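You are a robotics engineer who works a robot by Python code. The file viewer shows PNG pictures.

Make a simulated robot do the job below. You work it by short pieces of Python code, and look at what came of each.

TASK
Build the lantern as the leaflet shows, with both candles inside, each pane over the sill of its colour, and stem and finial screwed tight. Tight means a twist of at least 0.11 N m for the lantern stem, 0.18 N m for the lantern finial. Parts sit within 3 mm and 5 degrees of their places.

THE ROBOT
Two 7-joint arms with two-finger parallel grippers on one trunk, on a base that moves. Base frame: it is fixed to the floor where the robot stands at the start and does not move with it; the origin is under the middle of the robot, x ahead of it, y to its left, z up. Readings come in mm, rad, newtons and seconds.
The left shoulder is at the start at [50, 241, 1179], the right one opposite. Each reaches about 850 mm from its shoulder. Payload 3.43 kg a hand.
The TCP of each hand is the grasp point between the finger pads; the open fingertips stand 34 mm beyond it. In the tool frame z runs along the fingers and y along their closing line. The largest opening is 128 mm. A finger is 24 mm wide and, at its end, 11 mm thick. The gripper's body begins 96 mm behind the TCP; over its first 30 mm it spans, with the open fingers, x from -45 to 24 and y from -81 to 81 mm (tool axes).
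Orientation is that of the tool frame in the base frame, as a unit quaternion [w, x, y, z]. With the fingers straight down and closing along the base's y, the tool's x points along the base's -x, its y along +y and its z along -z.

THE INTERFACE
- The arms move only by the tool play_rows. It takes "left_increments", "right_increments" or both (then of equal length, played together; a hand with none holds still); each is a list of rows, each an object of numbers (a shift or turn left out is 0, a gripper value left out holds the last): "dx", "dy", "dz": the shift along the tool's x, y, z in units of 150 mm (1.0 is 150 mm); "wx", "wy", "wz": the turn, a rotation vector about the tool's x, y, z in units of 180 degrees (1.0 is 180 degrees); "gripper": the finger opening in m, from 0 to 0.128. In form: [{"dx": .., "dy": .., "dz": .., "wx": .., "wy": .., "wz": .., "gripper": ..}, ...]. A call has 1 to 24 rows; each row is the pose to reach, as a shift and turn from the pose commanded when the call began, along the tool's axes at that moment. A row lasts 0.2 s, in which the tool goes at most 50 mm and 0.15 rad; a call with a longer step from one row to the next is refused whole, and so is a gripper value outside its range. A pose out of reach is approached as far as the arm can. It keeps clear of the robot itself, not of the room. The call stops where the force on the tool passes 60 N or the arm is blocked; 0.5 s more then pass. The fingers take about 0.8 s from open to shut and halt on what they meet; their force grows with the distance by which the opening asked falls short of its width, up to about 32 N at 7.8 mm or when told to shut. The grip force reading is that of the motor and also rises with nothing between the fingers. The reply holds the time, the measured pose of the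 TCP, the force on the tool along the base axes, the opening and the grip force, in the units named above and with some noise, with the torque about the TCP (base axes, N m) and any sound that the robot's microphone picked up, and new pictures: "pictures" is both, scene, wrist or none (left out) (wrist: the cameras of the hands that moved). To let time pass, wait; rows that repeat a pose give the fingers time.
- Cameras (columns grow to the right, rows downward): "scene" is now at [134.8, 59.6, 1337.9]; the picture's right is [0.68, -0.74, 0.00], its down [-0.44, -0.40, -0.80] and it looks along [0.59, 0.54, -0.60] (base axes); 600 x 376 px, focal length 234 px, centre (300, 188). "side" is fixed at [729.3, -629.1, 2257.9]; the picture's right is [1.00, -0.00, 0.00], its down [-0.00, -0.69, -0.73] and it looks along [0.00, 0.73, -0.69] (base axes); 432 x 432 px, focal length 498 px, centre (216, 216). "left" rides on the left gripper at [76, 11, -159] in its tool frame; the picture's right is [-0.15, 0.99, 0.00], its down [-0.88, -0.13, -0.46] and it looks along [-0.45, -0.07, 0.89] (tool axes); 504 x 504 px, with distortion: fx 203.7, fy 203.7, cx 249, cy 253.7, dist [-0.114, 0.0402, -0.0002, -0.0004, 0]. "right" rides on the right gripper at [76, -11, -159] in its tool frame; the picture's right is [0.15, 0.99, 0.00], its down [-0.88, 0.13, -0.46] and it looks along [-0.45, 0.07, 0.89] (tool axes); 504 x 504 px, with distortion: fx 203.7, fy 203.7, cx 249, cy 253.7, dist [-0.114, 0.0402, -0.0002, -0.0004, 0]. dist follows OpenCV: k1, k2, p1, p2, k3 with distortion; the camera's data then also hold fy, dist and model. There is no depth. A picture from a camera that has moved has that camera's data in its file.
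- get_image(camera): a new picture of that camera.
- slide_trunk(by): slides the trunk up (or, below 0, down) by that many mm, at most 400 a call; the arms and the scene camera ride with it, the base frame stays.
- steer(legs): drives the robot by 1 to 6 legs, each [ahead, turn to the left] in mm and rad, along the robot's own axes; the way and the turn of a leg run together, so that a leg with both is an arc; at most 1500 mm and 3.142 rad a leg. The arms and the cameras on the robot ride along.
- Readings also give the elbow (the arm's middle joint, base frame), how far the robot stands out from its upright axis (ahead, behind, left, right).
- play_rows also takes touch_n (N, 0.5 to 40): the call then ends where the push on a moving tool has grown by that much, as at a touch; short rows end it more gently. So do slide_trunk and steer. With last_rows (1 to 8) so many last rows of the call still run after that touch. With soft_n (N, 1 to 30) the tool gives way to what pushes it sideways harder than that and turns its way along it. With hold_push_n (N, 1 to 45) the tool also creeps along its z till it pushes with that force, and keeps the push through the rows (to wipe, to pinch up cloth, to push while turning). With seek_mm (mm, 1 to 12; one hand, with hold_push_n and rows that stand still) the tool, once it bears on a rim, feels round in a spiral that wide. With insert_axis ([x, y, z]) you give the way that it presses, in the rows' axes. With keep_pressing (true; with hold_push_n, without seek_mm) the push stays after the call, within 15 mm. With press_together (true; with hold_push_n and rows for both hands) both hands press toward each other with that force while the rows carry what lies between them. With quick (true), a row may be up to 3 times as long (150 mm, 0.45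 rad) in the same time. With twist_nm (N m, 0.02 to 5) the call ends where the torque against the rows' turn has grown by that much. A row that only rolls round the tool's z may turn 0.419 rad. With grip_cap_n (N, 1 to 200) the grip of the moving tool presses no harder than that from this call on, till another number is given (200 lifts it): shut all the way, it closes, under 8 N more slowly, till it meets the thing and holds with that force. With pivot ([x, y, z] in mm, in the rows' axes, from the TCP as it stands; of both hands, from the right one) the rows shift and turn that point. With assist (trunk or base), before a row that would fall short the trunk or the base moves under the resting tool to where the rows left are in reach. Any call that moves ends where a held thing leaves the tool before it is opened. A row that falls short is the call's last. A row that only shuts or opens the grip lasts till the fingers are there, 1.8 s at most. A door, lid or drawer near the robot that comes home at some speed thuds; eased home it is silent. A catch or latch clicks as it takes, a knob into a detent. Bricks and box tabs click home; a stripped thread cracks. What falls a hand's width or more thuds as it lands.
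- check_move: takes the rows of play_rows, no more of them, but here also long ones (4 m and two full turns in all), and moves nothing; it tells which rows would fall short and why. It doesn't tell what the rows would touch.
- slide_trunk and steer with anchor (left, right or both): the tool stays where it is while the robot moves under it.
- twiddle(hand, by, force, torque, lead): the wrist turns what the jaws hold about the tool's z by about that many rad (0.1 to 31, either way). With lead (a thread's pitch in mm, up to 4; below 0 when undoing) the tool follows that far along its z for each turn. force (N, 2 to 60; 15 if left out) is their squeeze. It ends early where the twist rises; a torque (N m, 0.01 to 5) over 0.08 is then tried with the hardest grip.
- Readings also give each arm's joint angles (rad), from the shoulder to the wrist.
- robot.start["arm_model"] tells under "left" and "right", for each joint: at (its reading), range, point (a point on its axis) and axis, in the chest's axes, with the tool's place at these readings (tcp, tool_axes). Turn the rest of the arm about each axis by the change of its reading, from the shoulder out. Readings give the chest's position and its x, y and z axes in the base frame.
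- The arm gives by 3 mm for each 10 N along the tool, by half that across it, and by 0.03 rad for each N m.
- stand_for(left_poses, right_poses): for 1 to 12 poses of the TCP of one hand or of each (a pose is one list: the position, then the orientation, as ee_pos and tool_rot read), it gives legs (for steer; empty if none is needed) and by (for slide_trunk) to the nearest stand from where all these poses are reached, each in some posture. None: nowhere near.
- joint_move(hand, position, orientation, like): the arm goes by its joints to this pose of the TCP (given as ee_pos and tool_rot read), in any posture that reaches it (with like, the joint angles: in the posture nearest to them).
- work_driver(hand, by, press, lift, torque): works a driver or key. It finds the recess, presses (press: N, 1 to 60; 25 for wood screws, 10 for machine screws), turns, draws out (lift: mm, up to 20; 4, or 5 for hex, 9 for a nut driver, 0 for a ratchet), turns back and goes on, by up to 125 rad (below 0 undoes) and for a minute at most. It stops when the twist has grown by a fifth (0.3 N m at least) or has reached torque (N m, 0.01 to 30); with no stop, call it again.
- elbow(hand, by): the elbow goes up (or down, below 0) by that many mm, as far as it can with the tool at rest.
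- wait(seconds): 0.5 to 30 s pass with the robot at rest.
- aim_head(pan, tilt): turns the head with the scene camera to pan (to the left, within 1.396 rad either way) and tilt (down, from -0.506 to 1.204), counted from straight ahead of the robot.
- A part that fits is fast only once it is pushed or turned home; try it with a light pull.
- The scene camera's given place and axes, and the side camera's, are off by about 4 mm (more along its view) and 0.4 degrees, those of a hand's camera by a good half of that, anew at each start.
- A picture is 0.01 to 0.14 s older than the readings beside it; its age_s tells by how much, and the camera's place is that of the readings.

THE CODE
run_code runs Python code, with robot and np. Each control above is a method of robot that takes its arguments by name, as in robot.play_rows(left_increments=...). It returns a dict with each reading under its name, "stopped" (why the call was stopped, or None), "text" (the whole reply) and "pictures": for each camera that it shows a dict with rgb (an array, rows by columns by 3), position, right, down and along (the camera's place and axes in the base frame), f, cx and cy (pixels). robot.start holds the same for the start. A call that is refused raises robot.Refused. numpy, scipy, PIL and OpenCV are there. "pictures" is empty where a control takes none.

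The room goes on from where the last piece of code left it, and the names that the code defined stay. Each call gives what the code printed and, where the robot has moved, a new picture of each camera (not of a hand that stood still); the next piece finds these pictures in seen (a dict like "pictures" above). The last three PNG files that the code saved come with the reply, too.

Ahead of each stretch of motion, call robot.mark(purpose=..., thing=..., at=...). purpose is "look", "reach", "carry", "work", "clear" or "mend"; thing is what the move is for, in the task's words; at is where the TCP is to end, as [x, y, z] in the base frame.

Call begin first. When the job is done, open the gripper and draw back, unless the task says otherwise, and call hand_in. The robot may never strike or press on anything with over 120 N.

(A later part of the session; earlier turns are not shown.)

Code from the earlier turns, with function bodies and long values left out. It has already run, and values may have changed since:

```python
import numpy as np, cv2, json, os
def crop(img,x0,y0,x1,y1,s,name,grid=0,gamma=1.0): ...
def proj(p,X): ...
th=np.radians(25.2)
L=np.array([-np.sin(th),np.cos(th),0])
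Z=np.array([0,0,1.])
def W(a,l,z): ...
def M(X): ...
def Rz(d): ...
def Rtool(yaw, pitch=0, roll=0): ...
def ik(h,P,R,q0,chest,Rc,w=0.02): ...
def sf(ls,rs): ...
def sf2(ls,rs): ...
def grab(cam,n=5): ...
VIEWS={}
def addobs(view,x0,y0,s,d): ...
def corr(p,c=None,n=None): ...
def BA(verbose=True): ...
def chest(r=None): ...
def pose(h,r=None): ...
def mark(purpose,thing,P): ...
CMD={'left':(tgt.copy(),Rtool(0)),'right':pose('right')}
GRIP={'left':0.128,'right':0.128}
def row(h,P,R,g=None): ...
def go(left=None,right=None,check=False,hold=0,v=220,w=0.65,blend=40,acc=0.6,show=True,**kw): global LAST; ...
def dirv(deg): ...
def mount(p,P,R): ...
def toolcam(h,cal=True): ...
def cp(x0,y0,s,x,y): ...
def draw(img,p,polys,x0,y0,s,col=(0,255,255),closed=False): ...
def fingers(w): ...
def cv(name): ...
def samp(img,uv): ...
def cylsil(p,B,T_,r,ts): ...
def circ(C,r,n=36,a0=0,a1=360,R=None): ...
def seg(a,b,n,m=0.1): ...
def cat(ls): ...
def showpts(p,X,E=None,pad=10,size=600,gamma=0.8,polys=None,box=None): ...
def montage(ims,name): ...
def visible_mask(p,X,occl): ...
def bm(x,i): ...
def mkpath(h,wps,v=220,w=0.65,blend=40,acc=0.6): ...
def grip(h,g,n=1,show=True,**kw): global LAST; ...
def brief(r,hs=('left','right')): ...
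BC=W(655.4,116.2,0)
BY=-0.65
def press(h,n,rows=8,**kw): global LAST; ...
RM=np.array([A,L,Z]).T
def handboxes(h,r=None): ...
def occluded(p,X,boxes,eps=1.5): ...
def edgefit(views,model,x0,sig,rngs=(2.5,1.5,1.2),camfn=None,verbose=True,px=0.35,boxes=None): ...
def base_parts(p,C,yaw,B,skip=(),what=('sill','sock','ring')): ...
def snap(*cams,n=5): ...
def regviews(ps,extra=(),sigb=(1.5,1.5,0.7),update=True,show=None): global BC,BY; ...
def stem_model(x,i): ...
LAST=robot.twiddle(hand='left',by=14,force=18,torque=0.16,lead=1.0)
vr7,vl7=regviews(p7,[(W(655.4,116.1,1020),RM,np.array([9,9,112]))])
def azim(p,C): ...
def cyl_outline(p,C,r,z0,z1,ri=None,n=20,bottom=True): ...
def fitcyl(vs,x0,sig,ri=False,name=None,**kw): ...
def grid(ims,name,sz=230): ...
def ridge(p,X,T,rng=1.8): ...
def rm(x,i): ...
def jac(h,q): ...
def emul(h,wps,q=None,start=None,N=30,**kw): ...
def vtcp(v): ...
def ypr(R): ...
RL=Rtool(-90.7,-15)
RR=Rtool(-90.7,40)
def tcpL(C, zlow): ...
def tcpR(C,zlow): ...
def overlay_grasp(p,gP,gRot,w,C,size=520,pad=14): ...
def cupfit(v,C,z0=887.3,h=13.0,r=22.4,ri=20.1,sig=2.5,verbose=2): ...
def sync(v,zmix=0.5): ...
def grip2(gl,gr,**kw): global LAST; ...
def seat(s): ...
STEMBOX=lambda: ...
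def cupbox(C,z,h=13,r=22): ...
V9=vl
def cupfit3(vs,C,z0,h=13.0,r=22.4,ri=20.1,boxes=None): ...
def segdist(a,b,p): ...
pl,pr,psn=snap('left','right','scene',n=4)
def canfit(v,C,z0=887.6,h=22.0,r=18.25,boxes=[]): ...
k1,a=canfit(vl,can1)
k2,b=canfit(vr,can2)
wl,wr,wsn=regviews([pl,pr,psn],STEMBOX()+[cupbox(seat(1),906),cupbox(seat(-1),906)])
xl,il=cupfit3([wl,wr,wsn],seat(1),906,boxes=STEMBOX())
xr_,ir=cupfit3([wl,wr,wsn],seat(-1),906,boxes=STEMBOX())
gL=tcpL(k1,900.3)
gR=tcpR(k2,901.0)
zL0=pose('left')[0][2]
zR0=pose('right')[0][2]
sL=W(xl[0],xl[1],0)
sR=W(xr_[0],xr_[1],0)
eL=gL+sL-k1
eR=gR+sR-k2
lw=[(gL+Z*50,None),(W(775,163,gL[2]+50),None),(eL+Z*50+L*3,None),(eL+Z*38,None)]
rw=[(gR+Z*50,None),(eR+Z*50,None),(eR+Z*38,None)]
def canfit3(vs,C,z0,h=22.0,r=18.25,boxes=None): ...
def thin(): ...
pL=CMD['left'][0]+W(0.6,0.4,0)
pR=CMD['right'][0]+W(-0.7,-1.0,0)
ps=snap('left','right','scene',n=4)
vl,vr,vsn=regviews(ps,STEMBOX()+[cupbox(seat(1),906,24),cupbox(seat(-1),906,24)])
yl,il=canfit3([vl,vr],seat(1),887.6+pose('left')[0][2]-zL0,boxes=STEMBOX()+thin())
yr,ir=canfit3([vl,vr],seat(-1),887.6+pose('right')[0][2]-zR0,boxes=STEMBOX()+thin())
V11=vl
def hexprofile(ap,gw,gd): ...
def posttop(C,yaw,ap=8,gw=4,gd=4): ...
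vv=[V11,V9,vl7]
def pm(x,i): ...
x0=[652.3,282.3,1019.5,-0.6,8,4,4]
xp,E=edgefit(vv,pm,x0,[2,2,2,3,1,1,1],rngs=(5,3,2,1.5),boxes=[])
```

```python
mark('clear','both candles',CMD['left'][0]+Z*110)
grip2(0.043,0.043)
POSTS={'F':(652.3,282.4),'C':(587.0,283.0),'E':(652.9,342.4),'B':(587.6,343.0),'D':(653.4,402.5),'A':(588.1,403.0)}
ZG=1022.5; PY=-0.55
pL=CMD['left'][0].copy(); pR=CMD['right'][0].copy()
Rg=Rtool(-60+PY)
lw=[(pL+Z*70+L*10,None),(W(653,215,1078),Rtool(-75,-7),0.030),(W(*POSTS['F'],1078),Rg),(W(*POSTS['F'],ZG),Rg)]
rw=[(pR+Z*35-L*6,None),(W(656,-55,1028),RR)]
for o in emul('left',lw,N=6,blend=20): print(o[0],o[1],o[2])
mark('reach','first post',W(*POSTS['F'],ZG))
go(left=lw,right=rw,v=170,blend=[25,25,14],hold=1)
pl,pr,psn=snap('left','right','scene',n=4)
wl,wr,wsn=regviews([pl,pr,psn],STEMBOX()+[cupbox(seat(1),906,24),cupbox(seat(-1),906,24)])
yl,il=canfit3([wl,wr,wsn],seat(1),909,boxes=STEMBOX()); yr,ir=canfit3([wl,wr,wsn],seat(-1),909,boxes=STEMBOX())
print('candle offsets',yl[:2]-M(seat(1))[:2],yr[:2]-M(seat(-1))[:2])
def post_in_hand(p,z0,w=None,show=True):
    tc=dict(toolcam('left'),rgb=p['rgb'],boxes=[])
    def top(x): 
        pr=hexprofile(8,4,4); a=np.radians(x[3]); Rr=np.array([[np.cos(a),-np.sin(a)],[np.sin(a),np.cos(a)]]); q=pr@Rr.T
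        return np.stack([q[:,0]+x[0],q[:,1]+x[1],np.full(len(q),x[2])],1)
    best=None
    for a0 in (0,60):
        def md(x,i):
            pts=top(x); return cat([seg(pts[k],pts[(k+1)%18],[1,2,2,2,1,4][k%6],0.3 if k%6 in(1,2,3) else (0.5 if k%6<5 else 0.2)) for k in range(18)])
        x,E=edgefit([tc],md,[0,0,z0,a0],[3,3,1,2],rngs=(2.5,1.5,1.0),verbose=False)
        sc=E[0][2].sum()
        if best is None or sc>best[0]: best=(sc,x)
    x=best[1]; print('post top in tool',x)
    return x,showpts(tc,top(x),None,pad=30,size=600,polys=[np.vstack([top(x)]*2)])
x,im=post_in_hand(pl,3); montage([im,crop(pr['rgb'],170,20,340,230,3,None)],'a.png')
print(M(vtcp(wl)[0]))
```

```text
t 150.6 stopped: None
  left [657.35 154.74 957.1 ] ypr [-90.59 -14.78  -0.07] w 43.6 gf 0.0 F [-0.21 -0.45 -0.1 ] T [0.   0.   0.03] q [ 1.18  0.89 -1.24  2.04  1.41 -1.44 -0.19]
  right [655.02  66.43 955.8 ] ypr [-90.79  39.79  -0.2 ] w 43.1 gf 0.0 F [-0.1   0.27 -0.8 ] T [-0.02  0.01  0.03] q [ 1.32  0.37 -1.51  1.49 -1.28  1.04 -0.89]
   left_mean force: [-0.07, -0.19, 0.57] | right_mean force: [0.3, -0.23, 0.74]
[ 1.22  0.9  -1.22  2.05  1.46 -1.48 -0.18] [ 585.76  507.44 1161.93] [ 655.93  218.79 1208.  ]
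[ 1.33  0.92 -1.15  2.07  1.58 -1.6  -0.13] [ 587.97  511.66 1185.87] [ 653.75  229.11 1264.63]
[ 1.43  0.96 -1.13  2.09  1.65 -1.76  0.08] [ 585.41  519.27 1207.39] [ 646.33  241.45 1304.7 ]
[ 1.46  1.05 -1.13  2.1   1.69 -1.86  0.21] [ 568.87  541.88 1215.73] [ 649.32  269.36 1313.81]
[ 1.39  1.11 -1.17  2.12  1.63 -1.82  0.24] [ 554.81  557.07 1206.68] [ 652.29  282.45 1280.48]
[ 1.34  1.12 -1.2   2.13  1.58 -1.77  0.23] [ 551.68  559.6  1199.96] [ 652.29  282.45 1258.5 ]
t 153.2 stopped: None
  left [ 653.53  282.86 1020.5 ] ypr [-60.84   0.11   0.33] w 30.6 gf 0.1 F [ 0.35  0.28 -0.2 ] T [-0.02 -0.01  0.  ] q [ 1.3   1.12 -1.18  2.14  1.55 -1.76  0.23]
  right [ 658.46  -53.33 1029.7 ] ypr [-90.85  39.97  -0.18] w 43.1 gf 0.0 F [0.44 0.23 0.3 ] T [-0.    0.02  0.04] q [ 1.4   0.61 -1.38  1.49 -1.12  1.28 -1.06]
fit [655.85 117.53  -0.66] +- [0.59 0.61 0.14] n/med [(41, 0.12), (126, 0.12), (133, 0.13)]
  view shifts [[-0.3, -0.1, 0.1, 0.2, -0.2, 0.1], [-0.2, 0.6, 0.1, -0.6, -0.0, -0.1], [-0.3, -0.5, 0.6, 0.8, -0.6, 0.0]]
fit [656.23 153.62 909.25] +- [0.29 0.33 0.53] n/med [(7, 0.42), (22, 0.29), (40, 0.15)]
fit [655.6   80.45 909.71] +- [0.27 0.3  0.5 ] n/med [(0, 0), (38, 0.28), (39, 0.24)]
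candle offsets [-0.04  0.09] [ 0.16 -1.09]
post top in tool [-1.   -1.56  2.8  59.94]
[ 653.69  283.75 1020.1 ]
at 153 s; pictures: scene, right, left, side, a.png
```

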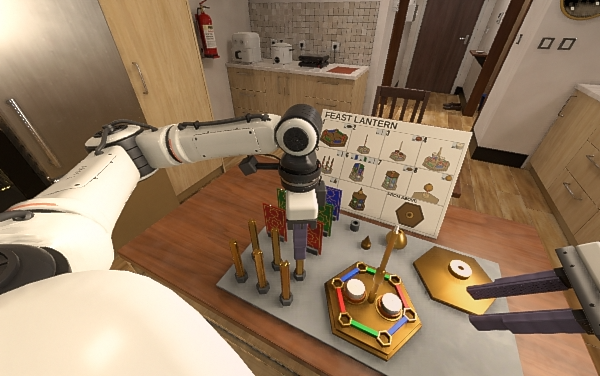

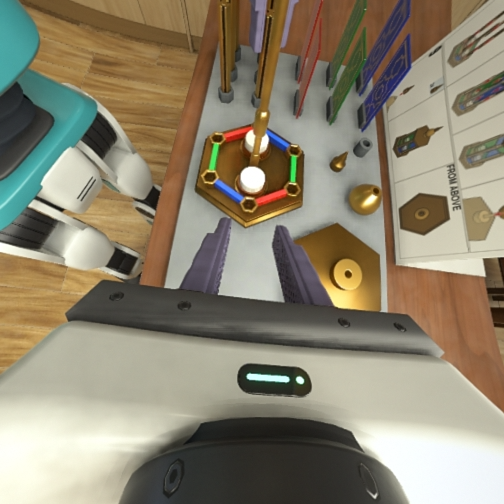

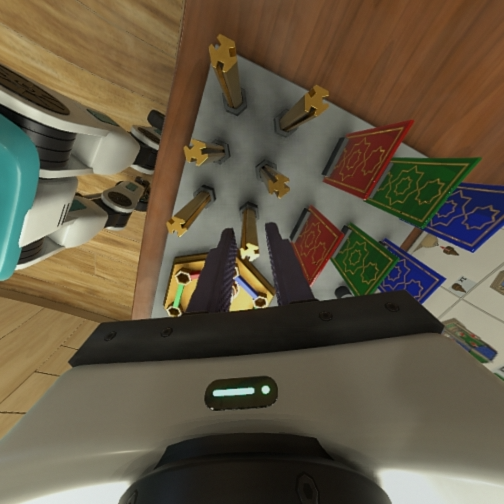

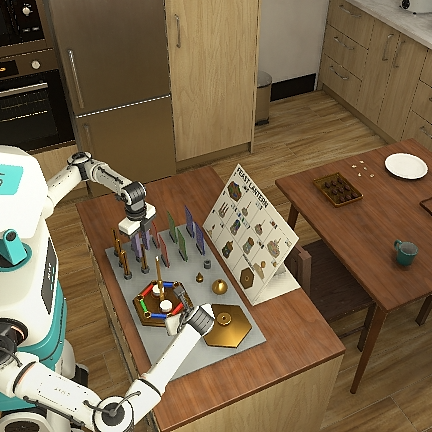

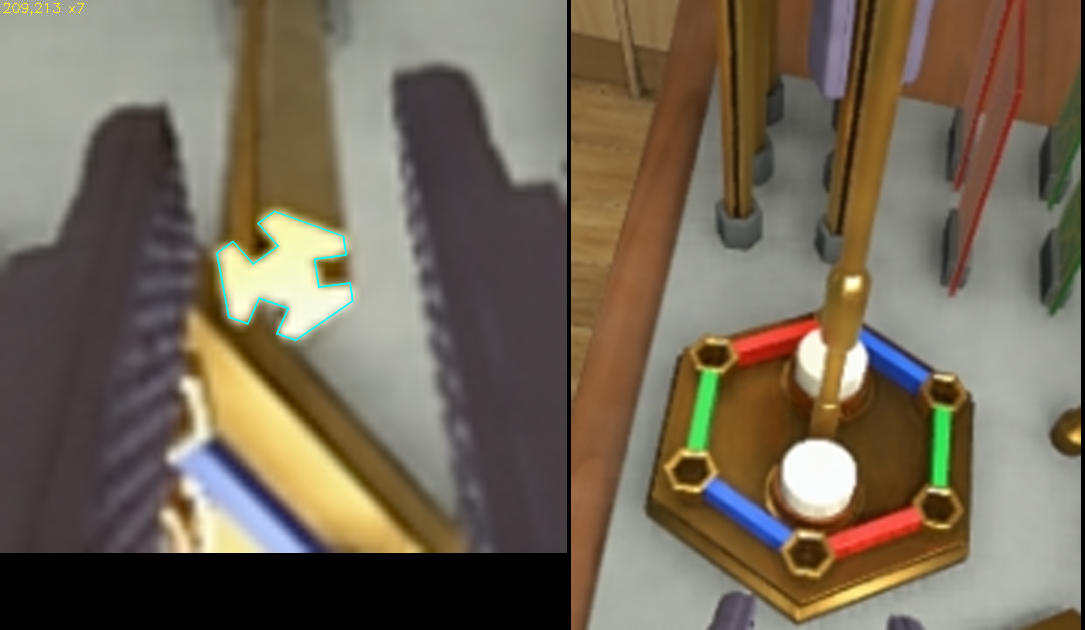

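```python
def sock(phi): return BC+dirv(BY+phi)*75.0
def nudge_grip(h,dx,dy,g):
    global LAST
    P,R=CMD[h]; P=P+R@np.array([dx,dy,0.]); LAST=robot.play_rows(**{h+'_increments':[row(h,P,R),row(h,P,R,g)]}); CMD[h]=(P,R); GRIP[h]=g; brief(LAST,(h,))
nudge_grip('left',0,-1.5,0.0)
PLEN=132.3; zpick=pose('left')[0][2]
p0=CMD['left'][0].copy(); Rp=Rtool(0+BY); S_=sock(330)
lw=[(p0+Z*62,None),(W(700,205,p0[2]+62),Rtool(-35)),(W(726,140,p0[2]+62),Rtool(-12)),(S_+Z*(p0[2]+62),Rp),(S_+Z*(p0[2]+36),Rp)]
mark('carry','first post',S_+Z*1038.5)
go(left=lw,v=170,blend=[22,40,40,12],hold=1)
def hexverts(C,yaw,ap=8.0): return np.array([C+dirv(yaw+60*j)*ap/np.cos(np.pi/6) for j in range(6)])
def post_edges(p,F,T_,yaw,F0,z0=2,z1=95,step=4.0,bottom=True):
    ax=(T_-F)/np.linalg.norm(T_-F); az=azim(p,F0); ls=[]
    ang=np.array([BY+60*j for j in range(6)]); lat=np.sin(np.radians(ang-az))
    V=hexverts(F,yaw-60*round((yaw-BY)/60))
    for j in (lat.argmax(),lat.argmin()): ls.append(seg(V[j]+ax*z0,V[j]+ax*z1,int((z1-z0)/step),0.0))
    if bottom:
        for j in range(6):
            if np.cos(np.radians(ang[j]+30-az))>0.4: ls.append(seg(V[j],V[(j+1)%6],4,0.12))
    return cat(ls)
BUILT={}
def builtboxes(): return STEMBOX()+[cupbox(seat(1),906,25,19),cupbox(seat(-1),906,25,19)]+[(sock(ph)+Z*972,Rz(np.degrees(th)+ph),np.array([9.5,10,67])) for ph in BUILT]
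def measure_post(phi,zf,name='a.png'):
    ps=snap('left','right','scene',n=5); P=pose('left')[0]
    hb=(P*[1,1,0]+Z*(zf+66),RM,np.array([10.5,10.5,67]))
    vs=regviews(ps,builtboxes()+[hb]); S_=sock(phi); P,R=vtcp(vs[0]); yw=ypr(R)[0]
    F0=P+R@np.array([0,0,P[2]-zf])
    for v in vs: v['boxes']=thin()+builtboxes()
    def md(x,i):
        F=W(x[0],x[1],x[2]); return post_edges(vs[i],F,F+W(x[3],x[4],100),yw,F0)
    up=-R[:,2]*100
    x,E=edgefit(vs,md,list(M(F0))+list(M(up)[:2]),[2.5,2.5,1.0,1.0,1.0],rngs=(2.2,1.4,1.0))
    off=x[:2]-M(S_)[:2]; print('vtcp',M(P),ypr(R),'foot by tcp',M(F0-S_)[:2],'FOOT OFFSET',off,'z',round(x[2],1),'lean/100',x[3:5],'yaw err',round((yw-BY+30)%60-30,2))
    ims=[]
    for i,v in enumerate(vs):
        c_=proj(v,S_+Z*925); k=[26,26,17][i]; bx=(int(c_[0]-k),int(c_[1]-k*1.4),int(c_[0]+k),int(c_[1]+k*1.4))
        ims.append(showpts(v,md(x,i)[0],E[i],size=560,box=bx))
    montage(ims,name); return off,x,vs
off,xq,vs=measure_post(330,887.4+pose('left')[0][2]-zpick)
```

```text
t 154.3 stopped: None
  left [ 653.21  281.46 1023.4 ] ypr [-60.84   0.14   0.07] w 15.4 gf 32.1 F [-1.79  0.18  0.4 ] T [-0.04  0.08 -0.01] q [ 1.31  1.12 -1.17  2.13  1.56 -1.77  0.23]
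t 158.3 stopped: None
  left [ 721.01   79.58 1055.9 ] ypr [-0.85 -0.02  0.11] w 15.4 gf 32.2 F [-0.35 -0.28 -1.  ] T [ 0.02  0.   -0.01] q [ 1.61  0.43 -1.44  1.49  1.6  -1.72  1.35]
fit [655.8  116.96  -0.58] +- [0.59 0.58 0.13] n/med [(98, 0.14), (111, 0.13), (127, 0.14)]
  view shifts [[0.0, 0.2, 0.4, -0.4, 0.1, -0.2], [-0.8, -0.1, -0.3, 0.3, -0.7, -0.1], [-0.1, -0.4, 0.4, 0.6, -0.2, -0.1]]
fit [721.39  80.38 920.38   0.23   1.55] +- [0.39 0.28 0.78 0.64 0.47] n/med [(31, 0.43), (38, 0.18), (46, 0.41)]
vtcp [ 721.63   80.68 1055.15] [-0.92 -0.08 -0.11] foot by tcp [1.44 1.62] FOOT OFFSET [1.02 1.58] z 920.4 lean/100 [0.23 1.55] yaw err -0.34
at 158 s; pictures: scene, left, side, a.png
```

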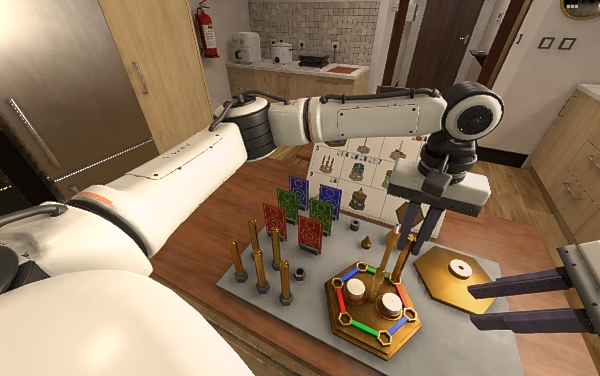

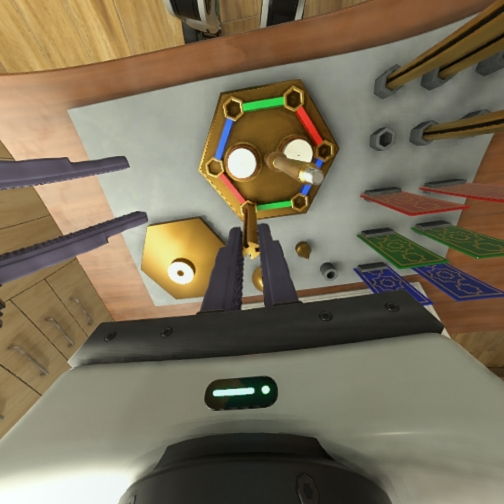

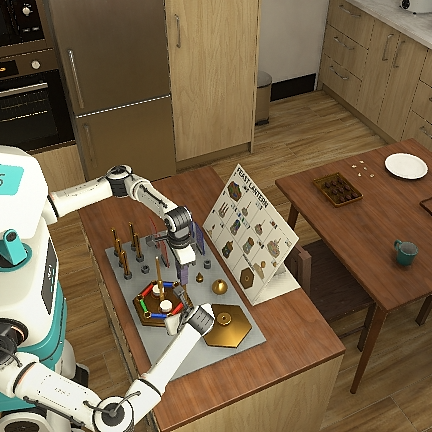

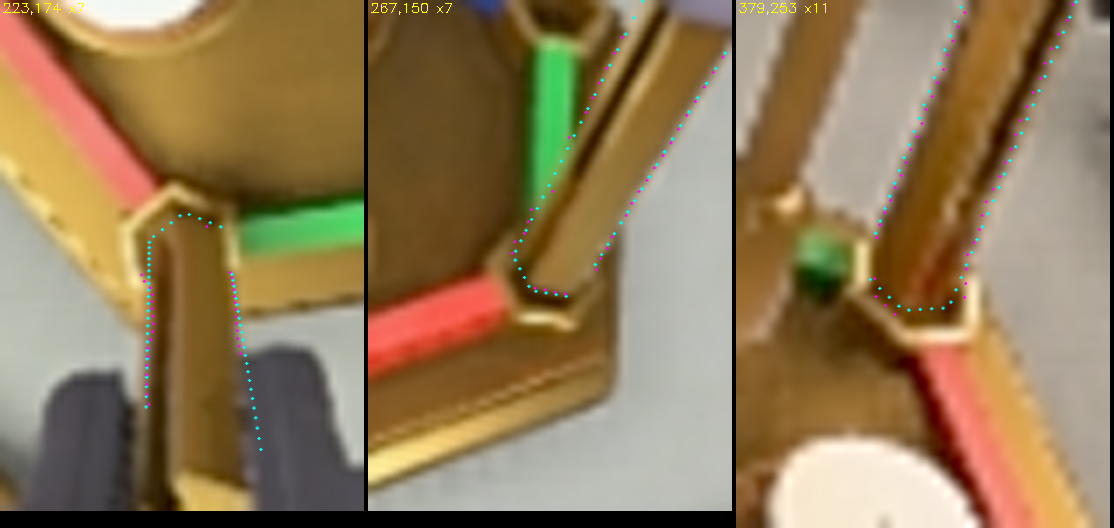

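```python
def lower(h,off,depth,touch=5,first=1.5,v=22,R=None,hold=2,show=True):
    P=CMD[h][0]-W(off[0],off[1],0)
    return go(**{h:[(P-Z*first,R),(P-Z*depth,None)]},v=v,blend=0.7,acc=0.2,touch_n=touch,hold=hold,show=show)
lower('left',(1.2,1.6),19,R=Rtool(BY+0.2))
print('foot z',887.4+pose('left')[0][2]-zpick, 887.4+pose('left')[0][2]-1021.5)
```

```text
t 160.3 stopped: stopped in row 7 (left hand): the force on the tool changed by as much as was asked; the commanded pose now lies on the row's line, as far along as the tool got
  left [ 719.65   78.34 1042.1 ] ypr [-0.24 -0.11 -0.02] w 15.4 gf 31.4 F [ 0.06 -0.58  0.6 ] T [0.03 0.01 0.01] q [ 1.59  0.43 -1.45  1.5   1.58 -1.7   1.36]
   stopped in row 7 (left hand): the force on the tool changed by as much as was asked; the commanded pose now lies on the row's line, as far along as the tool got
foot z 906.1 908.0
at 160 s; pictures: scene, left, side
```

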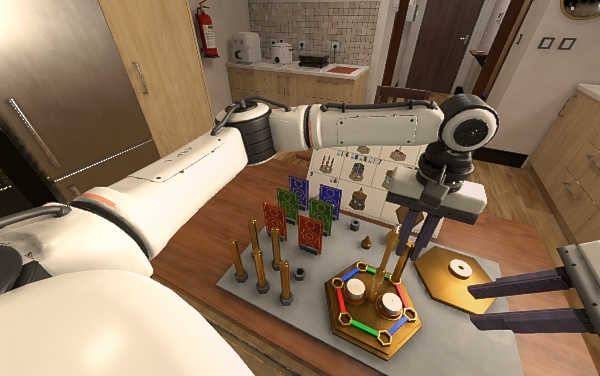

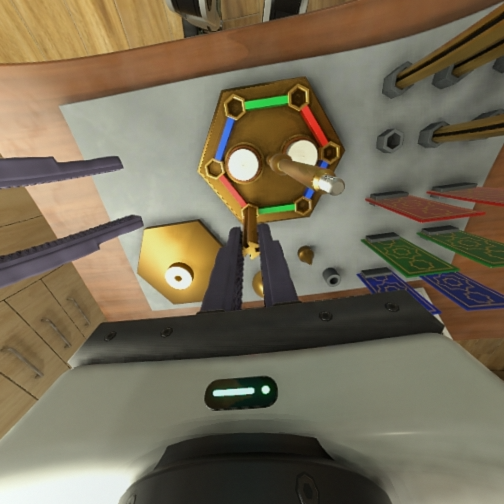

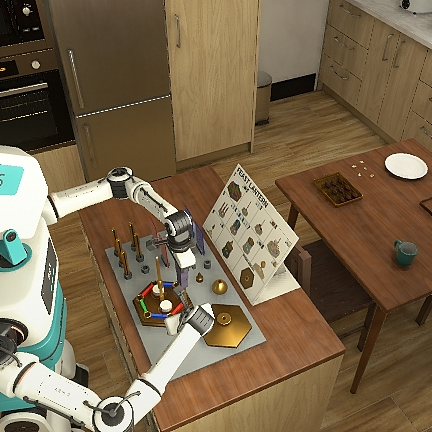

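```python
P1_=CMD['left'][0].copy()
mark('work','first post',P1_-Z*1)
go(left=[(P1_-Z*6.5,None)],v=15,acc=0.2,hold=2)
go(left=[(P1_+Z*0.0,None),(P1_+Z*1.8,None)],v=15,acc=0.2,hold=3,blend=0)
```

```text
t 161.6 stopped: None
  left [ 719.88   78.13 1042.1 ] ypr [-0.24 -0.11 -0.02] w 15.4 gf 31.8 F [-0.69  0.65  7.  ] T [0.06 0.1  0.01] q [ 1.58  0.43 -1.45  1.5   1.57 -1.7   1.36]
   left_mean force: [-0.96, -0.66, 7.42] | right_mean force: [-0.54, -0.09, -0.08]
t 163.1 stopped: None
  left [ 720.73   77.83 1045.4 ] ypr [-0.24 -0.09 -0.14] w 15.4 gf 31.9 F [-0.3  -0.63  0.2 ] T [ 0.    0.05 -0.01] q [ 1.59  0.43 -1.44  1.5   1.58 -1.71  1.36]
   left_mean force: [-0.29, -0.59, -0.49] | right_mean force: [-0.03, -0.05, 0.04]
at 163 s; pictures: scene, left, side
```

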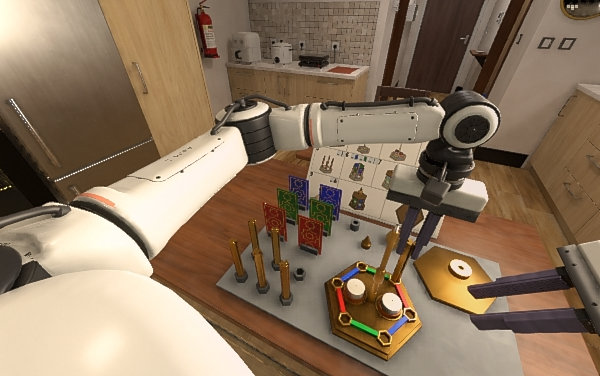

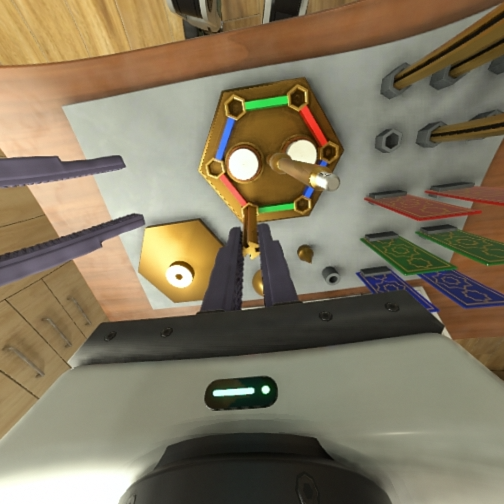

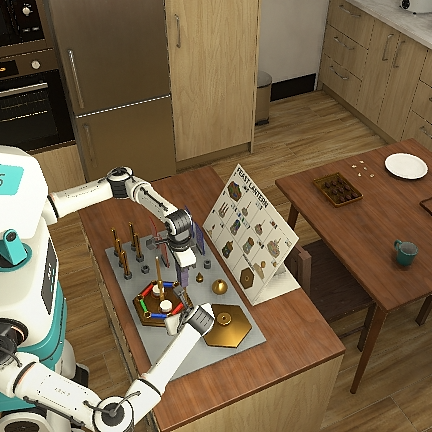

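```python
press('left',22,rows=10)
print(LAST['text'][-300:])
```

```text
t 165.3 stopped: None
  left [ 720.4    76.66 1040.6 ] ypr [-0.38 -0.11 -0.02] w 15.4 gf 31.6 F [-1.41  1.   21.8 ] T [0.19 0.23 0.  ] q [ 1.58  0.43 -1.44  1.49  1.57 -1.7   1.36]
   left_mean force: [-1.59, 0.62, 17.26] | right_mean force: [0.34, 0.02, 0.09]
 [4.363, -1.571]
trunk travel left (down, up): [-403.0, -2.0]
robot x, y, heading: [135.5, 206.1, 0.148]
stands out: [574.0, 280.0, 416.0, 470.0]
chest position: [135.1, 205.8, 1231.6]
chest axes: [[0.99, 0.1412, 0.002], [-0.1412, 0.99, 0.0002], [-0.002, -0.0005, 1.0]]
head pan, tilt: [0.744, 0.642]
at 165 s; pictures: scene, left, side
```

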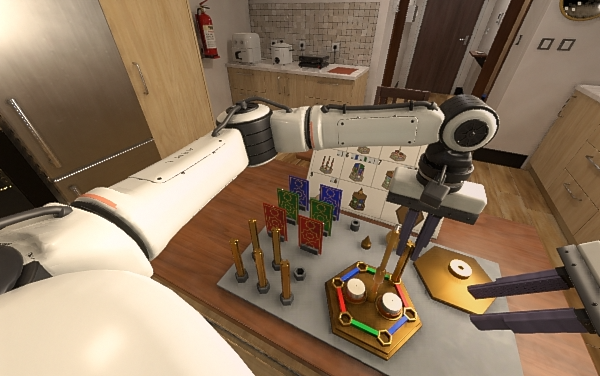

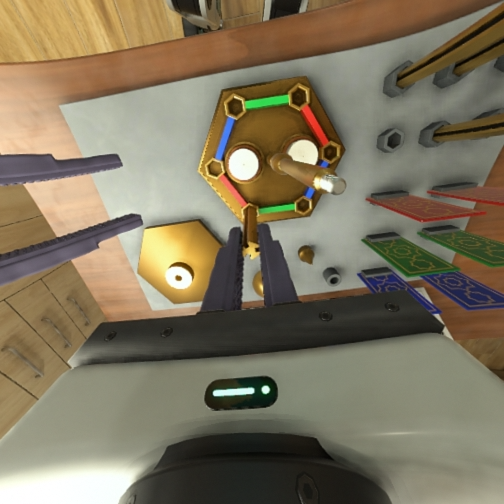

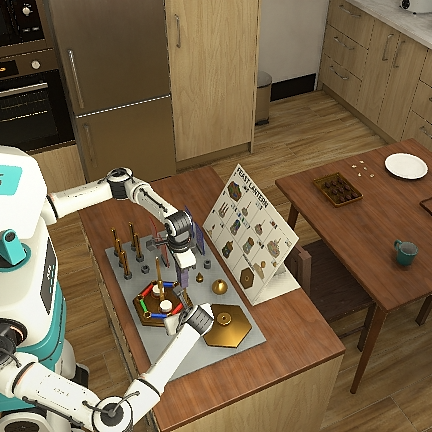

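```python
def step(h,dz,v=25,hold=2):
    go(**{h:[(CMD[h][0]+Z*dz,None)]},v=v,acc=0.2,hold=hold,show=False)
    f=LAST[h+'_mean force']; print('dz',dz,'z',pose(h)[0][2],'F',M(np.array(f)),'chest',LAST['chest position'][2],LAST['stopped'],[k for k in LAST if 'sound' in k or 'heard' in k]); return f[2]
f=step('left',9)
n=0
while f>-2.5 and n<4 and pose('left')[0][2]<1043.5:
    f=step('left',float(np.clip((f+3.5)/1.5,2,6))); n+=1
```

```text
dz 9 z 1040.6 F [-1.57 -0.    4.82] chest 1232.2 None []
dz 5.546666666666667 z 1043.2 F [-0.71 -0.14 -0.89] chest 1232.3 None []
dz 2.0 z 1045.7 F [-0.62 -0.69 -0.62] chest 1232.3 None []
at 168 s; pictures: scene, left, side
```

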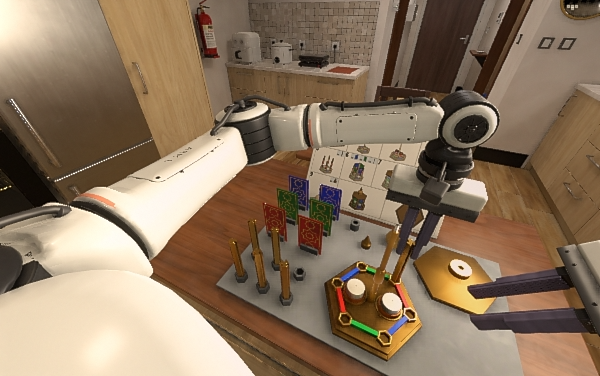

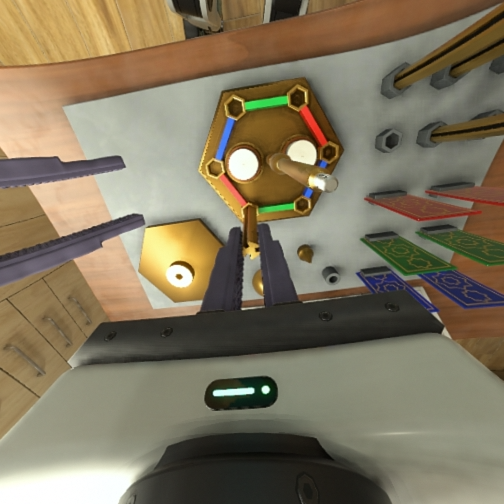

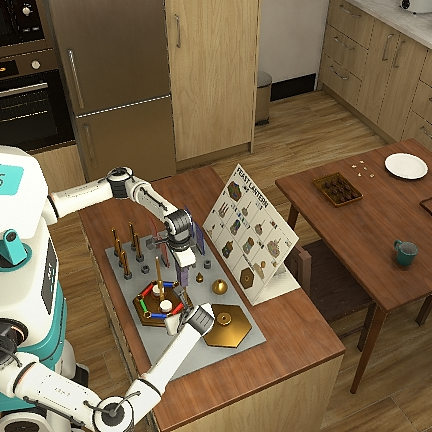

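```python
mark('carry','first post',sock(330)+Z*1040.6)
lower('left',(0,0),7.5,touch=4,first=1,v=15)
def release_and_fetch(name,yaw,via,label,zt=1086):
    global zpick
    P=pose('left')[0]; CMD['left']=(P,CMD['left'][1])
    mark('clear',label[0],P+Z*45); grip('left',0.028,show=False)
    Rg=Rtool(yaw+PY); y0=ypr(CMD['left'][1])[0]; n=len(via)+1
    lw=[(P*[1,1,0]+Z*(zt+6),None)]+[(W(a,l,zt+6),Rtool(y0+(yaw+PY-y0)*(i+1)/n)) for i,(a,l) in enumerate(via)]+[(W(*POSTS[name],zt-4),Rg),(W(*POSTS[name],ZG),Rg)]
    o=emul('left',lw,N=10,blend=20); print('elbow min z',round(min(e[1][2] for e in o)),'end q',o[-1][0],'err',round(max(e[3] for e in o),1))
    mark('reach',label[1],W(*POSTS[name],ZG))
    go(left=lw,v=200,blend=[14]+[40]*len(via)+[16],hold=1)
    pl,=snap('left',n=4); x,im=post_in_hand(pl,pose('left')[0][2]-1019.7)
    return x,im
x,im=release_and_fetch('C',-60,[(728,145),(690,215)],('first post','second post'))
BUILT[330]=1
pr,psn=snap('right','scene',n=3)
montage([im,crop(pr['rgb'],170,20,340,230,3,None)],'a.png')
```

```text
t 169.7 stopped: stopped in row 5 (left hand): the force on the tool changed by as much as was asked; the commanded pose now lies on the row's line, as far along as the tool got
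  left [ 721.25   78.7  1040.5 ] ypr [-0.49 -0.06 -0.25] w 15.4 gf 31.9 F [-0.47 -0.77  0.5 ] T [-0.04  0.02  0.03] q [ 1.58  0.43 -1.44  1.5   1.57 -1.71  1.36]
   stopped in row 5 (left hand): the force on the tool changed by as much as was asked; the commanded pose now lies on the row's line, as far along as the tool got
elbow min z 1223 end q [ 1.46  1.21 -1.34  2.38  1.63 -1.69  0.41] err 0.0
t 175.6 stopped: None
  left [ 585.52  281.6  1022.9 ] ypr [-60.11  -0.14  -0.07] w 28.1 gf 0.1 F [ 0.18  0.14 -0.3 ] T [-0.04 -0.01  0.  ] q [ 1.5   1.21 -1.38  2.38  1.64 -1.67  0.42]
post top in tool [ 0.05  1.54  3.31 60.15]
at 176 s; pictures: scene, left, side, a.png
```

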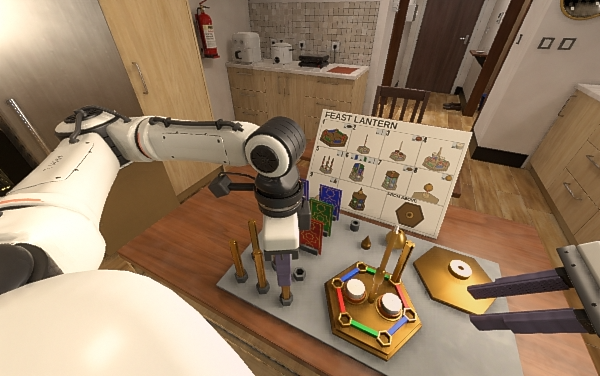

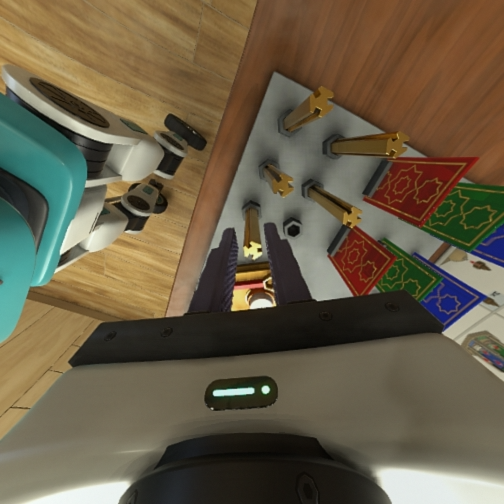

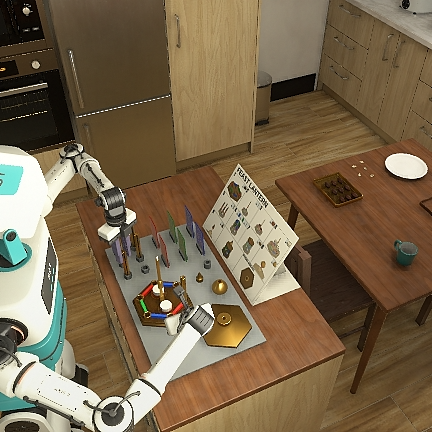

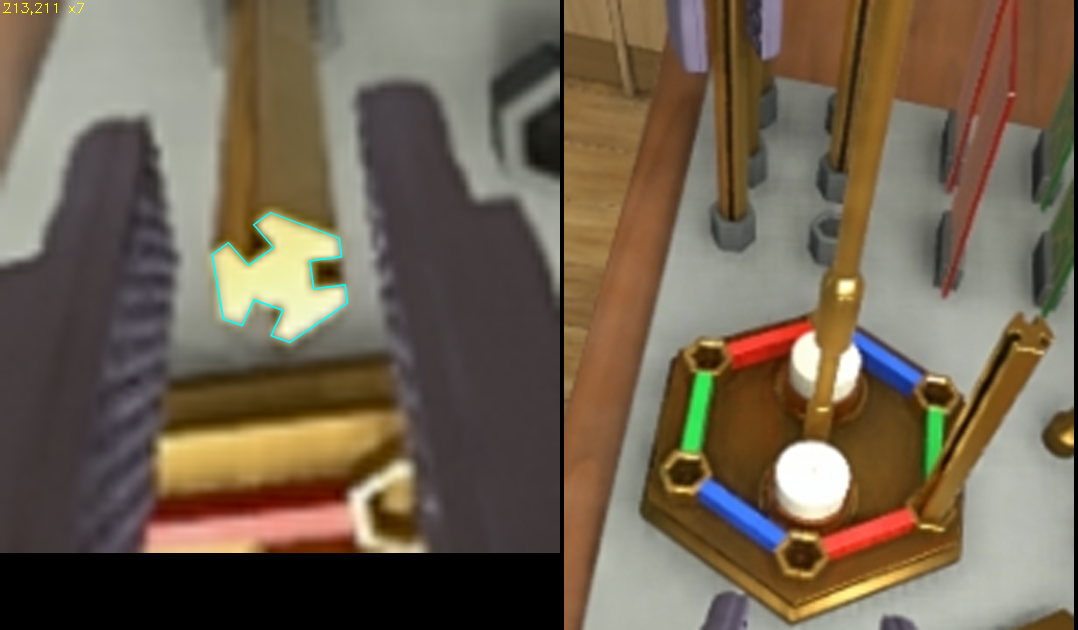

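```python
def carry_post(x,phi,yaw,via,label):
    global zpick
    z_before=pose('left')[0][2]
    nudge_grip('left',0,float(x[1]) if abs(x[1])>0.6 else 0,0.0)
    zpick=(pose('left')[0][2]+z_before)/2
    p0=CMD['left'][0].copy(); Rp=Rtool(yaw+BY); S_=sock(phi); y0=ypr(CMD['left'][1])[0]; n=len(via)+1; zc=p0[2]+62
    lw=[(p0+Z*62,None)]+[(W(a,l,zc),Rtool(y0+(yaw+BY-y0)*(i+1)/n)) for i,(a,l) in enumerate(via)]+[(S_+Z*zc,Rp),(S_+Z*(p0[2]+37),Rp)]
    mark('carry',label,S_+Z*1041)
    go(left=lw,v=180,blend=[22]+[40]*len(via)+[12],hold=1)
    return measure_post(phi,887.4+pose('left')[0][2]-zpick)
off,xq,vs=carry_post(x,270,-60,[(585,85)],'second post')
```

```text
t 176.2 stopped: None
  left [ 588.39  283.23 1023.9 ] ypr [-60.73  -0.07  -0.22] w 15.3 gf 31.9 F [ 0.01 -0.45 -0.6 ] T [0.01 0.02 0.01] q [ 1.5   1.21 -1.38  2.37  1.65 -1.67  0.4 ]
t 179.4 stopped: None
  left [ 656.11   43.37 1062.7 ] ypr [-60.73  -0.03  -0.11] w 15.3 gf 32.1 F [ 0.42 -0.75 -0.8 ] T [ 0.01 -0.   -0.01] q [ 1.65  0.35 -1.46  1.62  1.65 -1.7   0.52]
fit [655.56 117.41  -0.54] +- [0.59 0.59 0.14] n/med [(93, 0.13), (85, 0.14), (115, 0.14)]
  view shifts [[-0.1, -0.3, 0.3, -0.0, -0.0, -0.2], [-0.2, 0.8, 0.2, -0.7, -0.1, -0.1], [-0.3, -0.4, 0.3, 0.6, -0.4, 0.2]]
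fit [654.91  43.47 926.63   0.66  -0.05] +- [0.23 0.29 0.7  0.43 0.55] n/med [(38, 0.41), (48, 0.22), (44, 0.22)]
vtcp [ 655.5    43.1  1061.34] [-60.78  -0.04  -0.19] foot by tcp [0.32 0.38] FOOT OFFSET [0.06 1.05] z 926.6 lean/100 [ 0.66 -0.05] yaw err -0.23
at 179 s; pictures: scene, left, side, a.png
```

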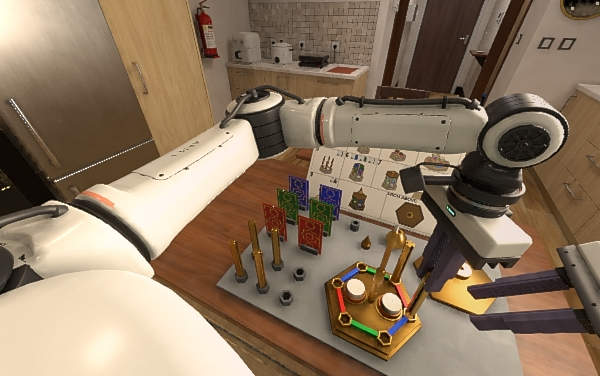

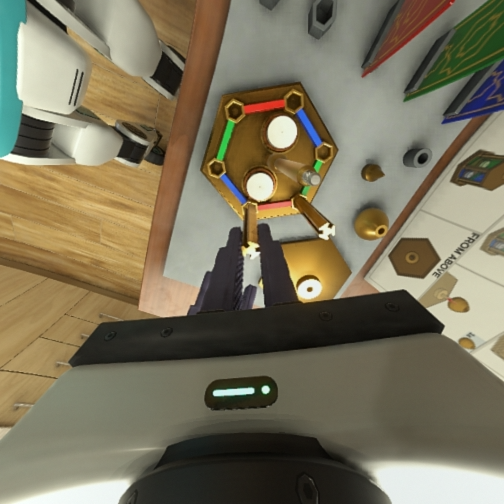

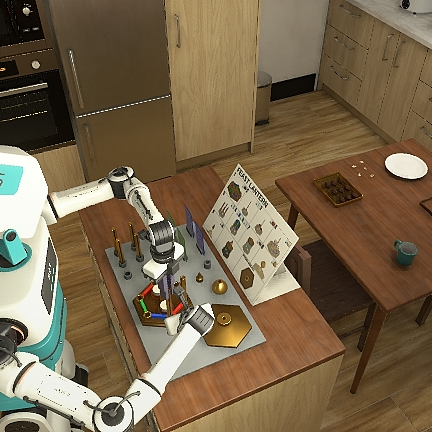

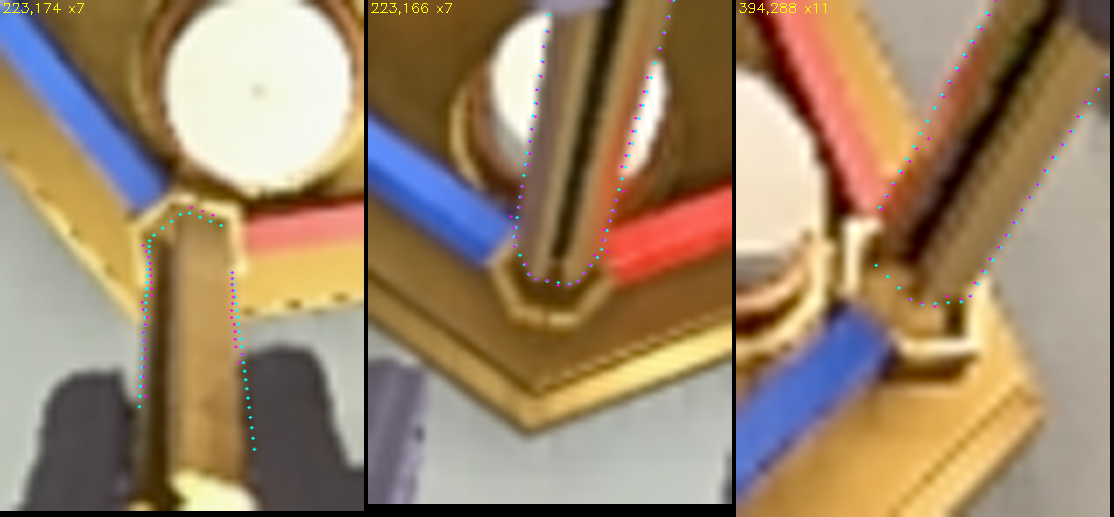

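```python
def seat_post(off,zf,R=None):
    lower('left',off,zf-905.8+4,touch=6,R=R)
    z=887.4+pose('left')[0][2]-zpick; print('foot z',round(z,1)); return z
z=seat_post((0.2,0.75),926.6)
if z<908.5:
    x,im=release_and_fetch('E',0,[(585,70),(588,180),(645,270)],('second post','third post')); BUILT[270]=1
    montage([im],'a.png')
```

```text
t 181.6 stopped: stopped in row 8 (left hand): the force on the tool changed by as much as was asked; the commanded pose now lies on the row's line, as far along as the tool got
  left [ 655.39   41.83 1041.  ] ypr [-60.73  -0.11   0.03] w 15.3 gf 31.6 F [-0.61  1.06  0.6 ] T [ 0.01 -0.07 -0.02] q [ 1.61  0.35 -1.48  1.64  1.62 -1.67  0.53]
   stopped in row 8 (left hand): the force on the tool changed by as much as was asked; the commanded pose now lies on the row's line, as far along as the tool got
foot z 905.0
elbow min z 1232 end q [ 1.55  1.34 -1.45  2.16  1.62 -1.66  1.11] err 0.0
t 187.1 stopped: None
  left [ 654.33  341.61 1024.3 ] ypr [-0.71 -0.06 -0.25] w 28.0 gf 0.0 F [-0.35 -0.5  -0.2 ] T [-0.01 -0.   -0.03] q [ 1.52  1.34 -1.42  2.15  1.62 -1.66  1.1 ]
post top in tool [ 1.24 -0.35  4.53 -0.8 ]
at 187 s; pictures: scene, left, side, a.png
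```

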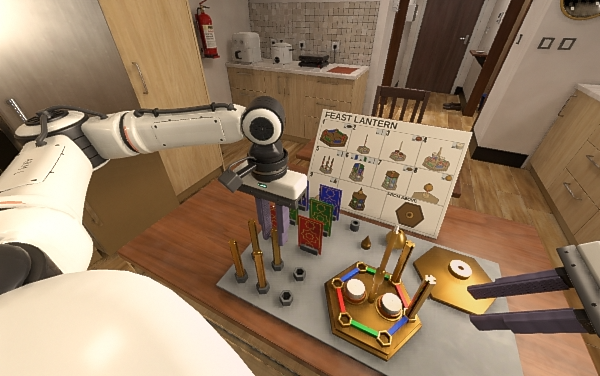

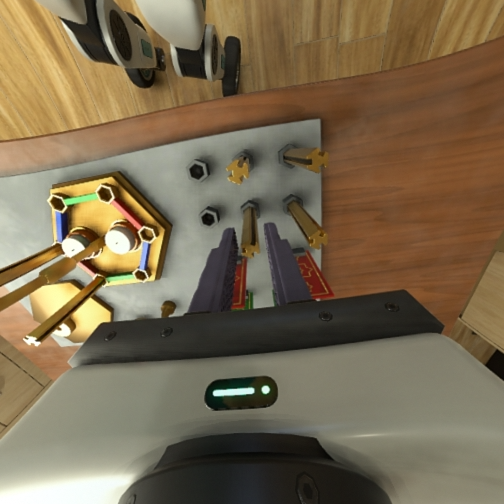

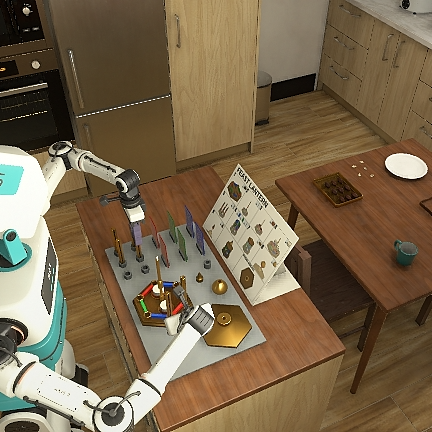

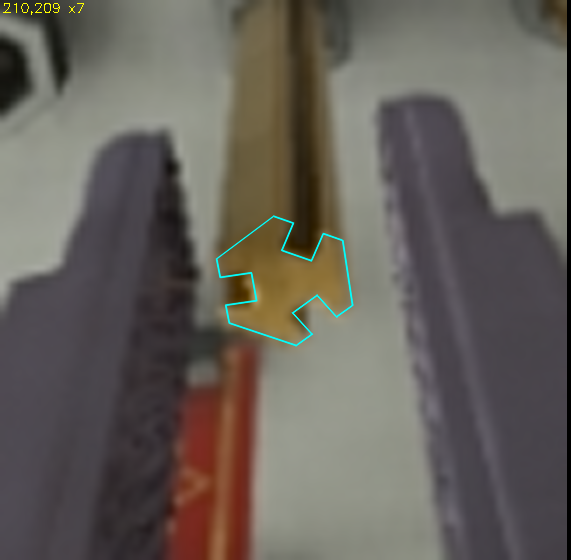

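```python
off,xq,vs=carry_post(x,30,0,[(662,250)],'third post')
```

```text
t 188.0 stopped: None
  left [ 654.33  341.61 1024.3 ] ypr [-0.71 -0.06 -0.25] w 15.0 gf 31.7 F [-0.26 -0.32 -0.6 ] T [-0.01  0.04  0.  ] q [ 1.52  1.34 -1.42  2.15  1.62 -1.66  1.1 ]
   left_mean force: [-0.03, -0.05, 0.08] | right_mean force: [-0.01, 0.17, 0.0]
t 190.7 stopped: None
  left [ 719.9   152.39 1060.7 ] ypr [-0.71 -0.06 -0.25] w 15.0 gf 31.7 F [ 0.85  0.15 -0.3 ] T [-0.03  0.    0.  ] q [ 1.63  0.66 -1.45  1.67  1.64 -1.72  1.3 ]
fit [655.44 117.06  -0.46] +- [0.59 0.59 0.15] n/med [(98, 0.13), (89, 0.11), (101, 0.13)]
  view shifts [[0.8, -0.2, -0.1, 0.1, 0.7, 0.2], [-0.4, 1.0, 0.2, -1.0, -0.3, -0.1], [-0.1, -0.3, 0.3, 0.3, -0.1, 0.0]]
fit [718.7  153.38 923.91   1.03   0.3 ] +- [0.3  0.25 0.76 0.53 0.45] n/med [(44, 0.29), (46, 0.36), (42, 0.23)]
vtcp [ 720.94  153.63 1060.44] [-0.72 -0.02 -0.28] foot by tcp [ 0.3  -1.07] FOOT OFFSET [-2.   -0.65] z 923.9 lean/100 [1.03 0.3 ] yaw err -0.25
at 191 s; pictures: scene, left, side, a.png
```

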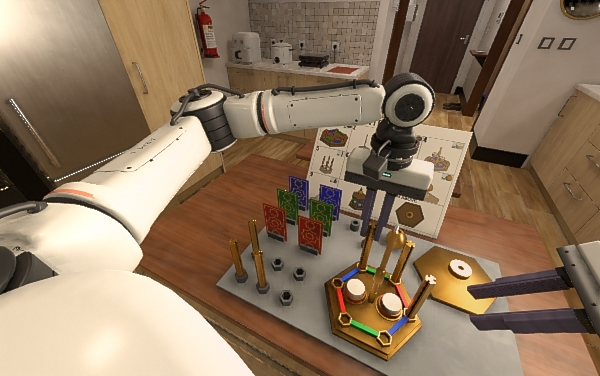

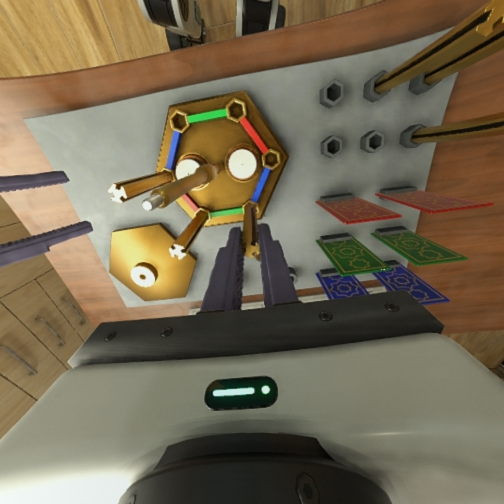

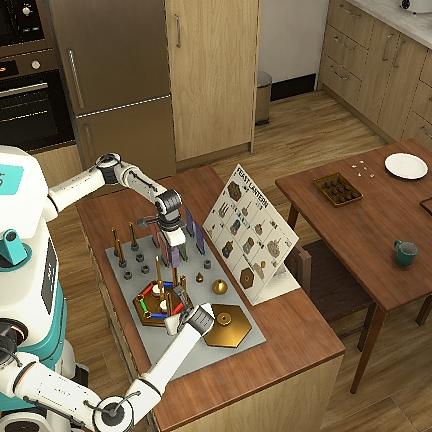

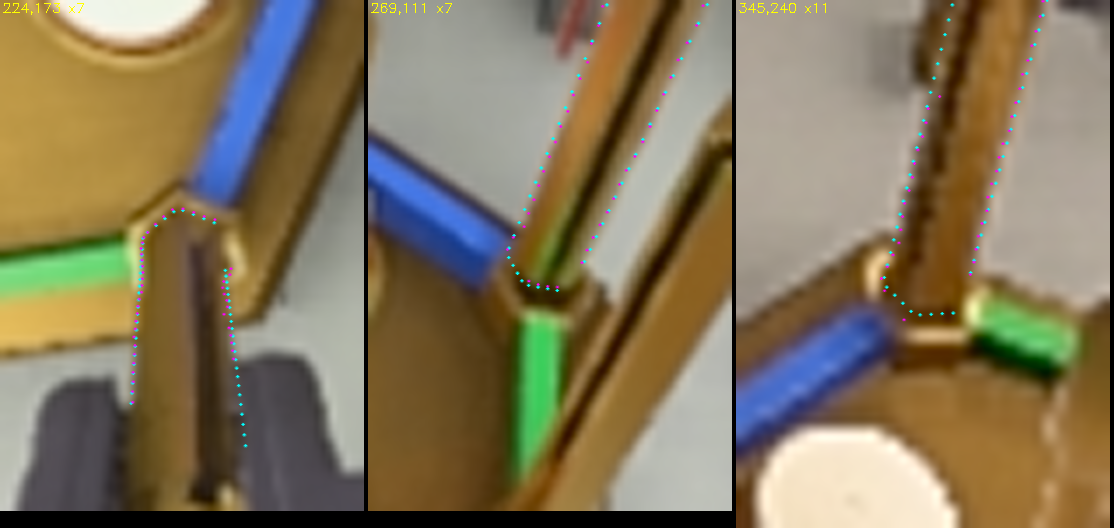

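```python
z=seat_post((-1.7,-0.75),923.9)
if z<908.5:
    x,im=release_and_fetch('B',-60,[(680,230)],('third post','fourth post')); BUILT[30]=1
    montage([im],'a.png')
```

```text
t 192.7 stopped: None
  left [ 722.95  153.93 1041.8 ] ypr [-0.83  0.11  0.02] w 15.0 gf 32.1 F [-2.04 -0.59  4.3 ] T [-0.1   0.14  0.01] q [ 1.6   0.66 -1.46  1.67  1.61 -1.69  1.3 ]
   left_mean force: [-0.82, -1.35, 4.3] | right_mean force: [-0.5, 0.42, -0.07]
foot z 904.9
elbow min z 1231 end q [ 1.5   1.45 -1.39  2.4   1.65 -1.66  0.19] err 0.0
t 198.6 stopped: None
  left [ 589.38  343.11 1018.6 ] ypr [-60.73  -0.11   0.03] w 28.2 gf 0.0 F [-0.43 -0.68  0.1 ] T [ 0.03 -0.   -0.03] q [ 1.46  1.45 -1.36  2.4   1.64 -1.65  0.18]
post top in tool [-0.13 -1.12 -0.97 59.88]
at 199 s; pictures: scene, left, side, a.png
```

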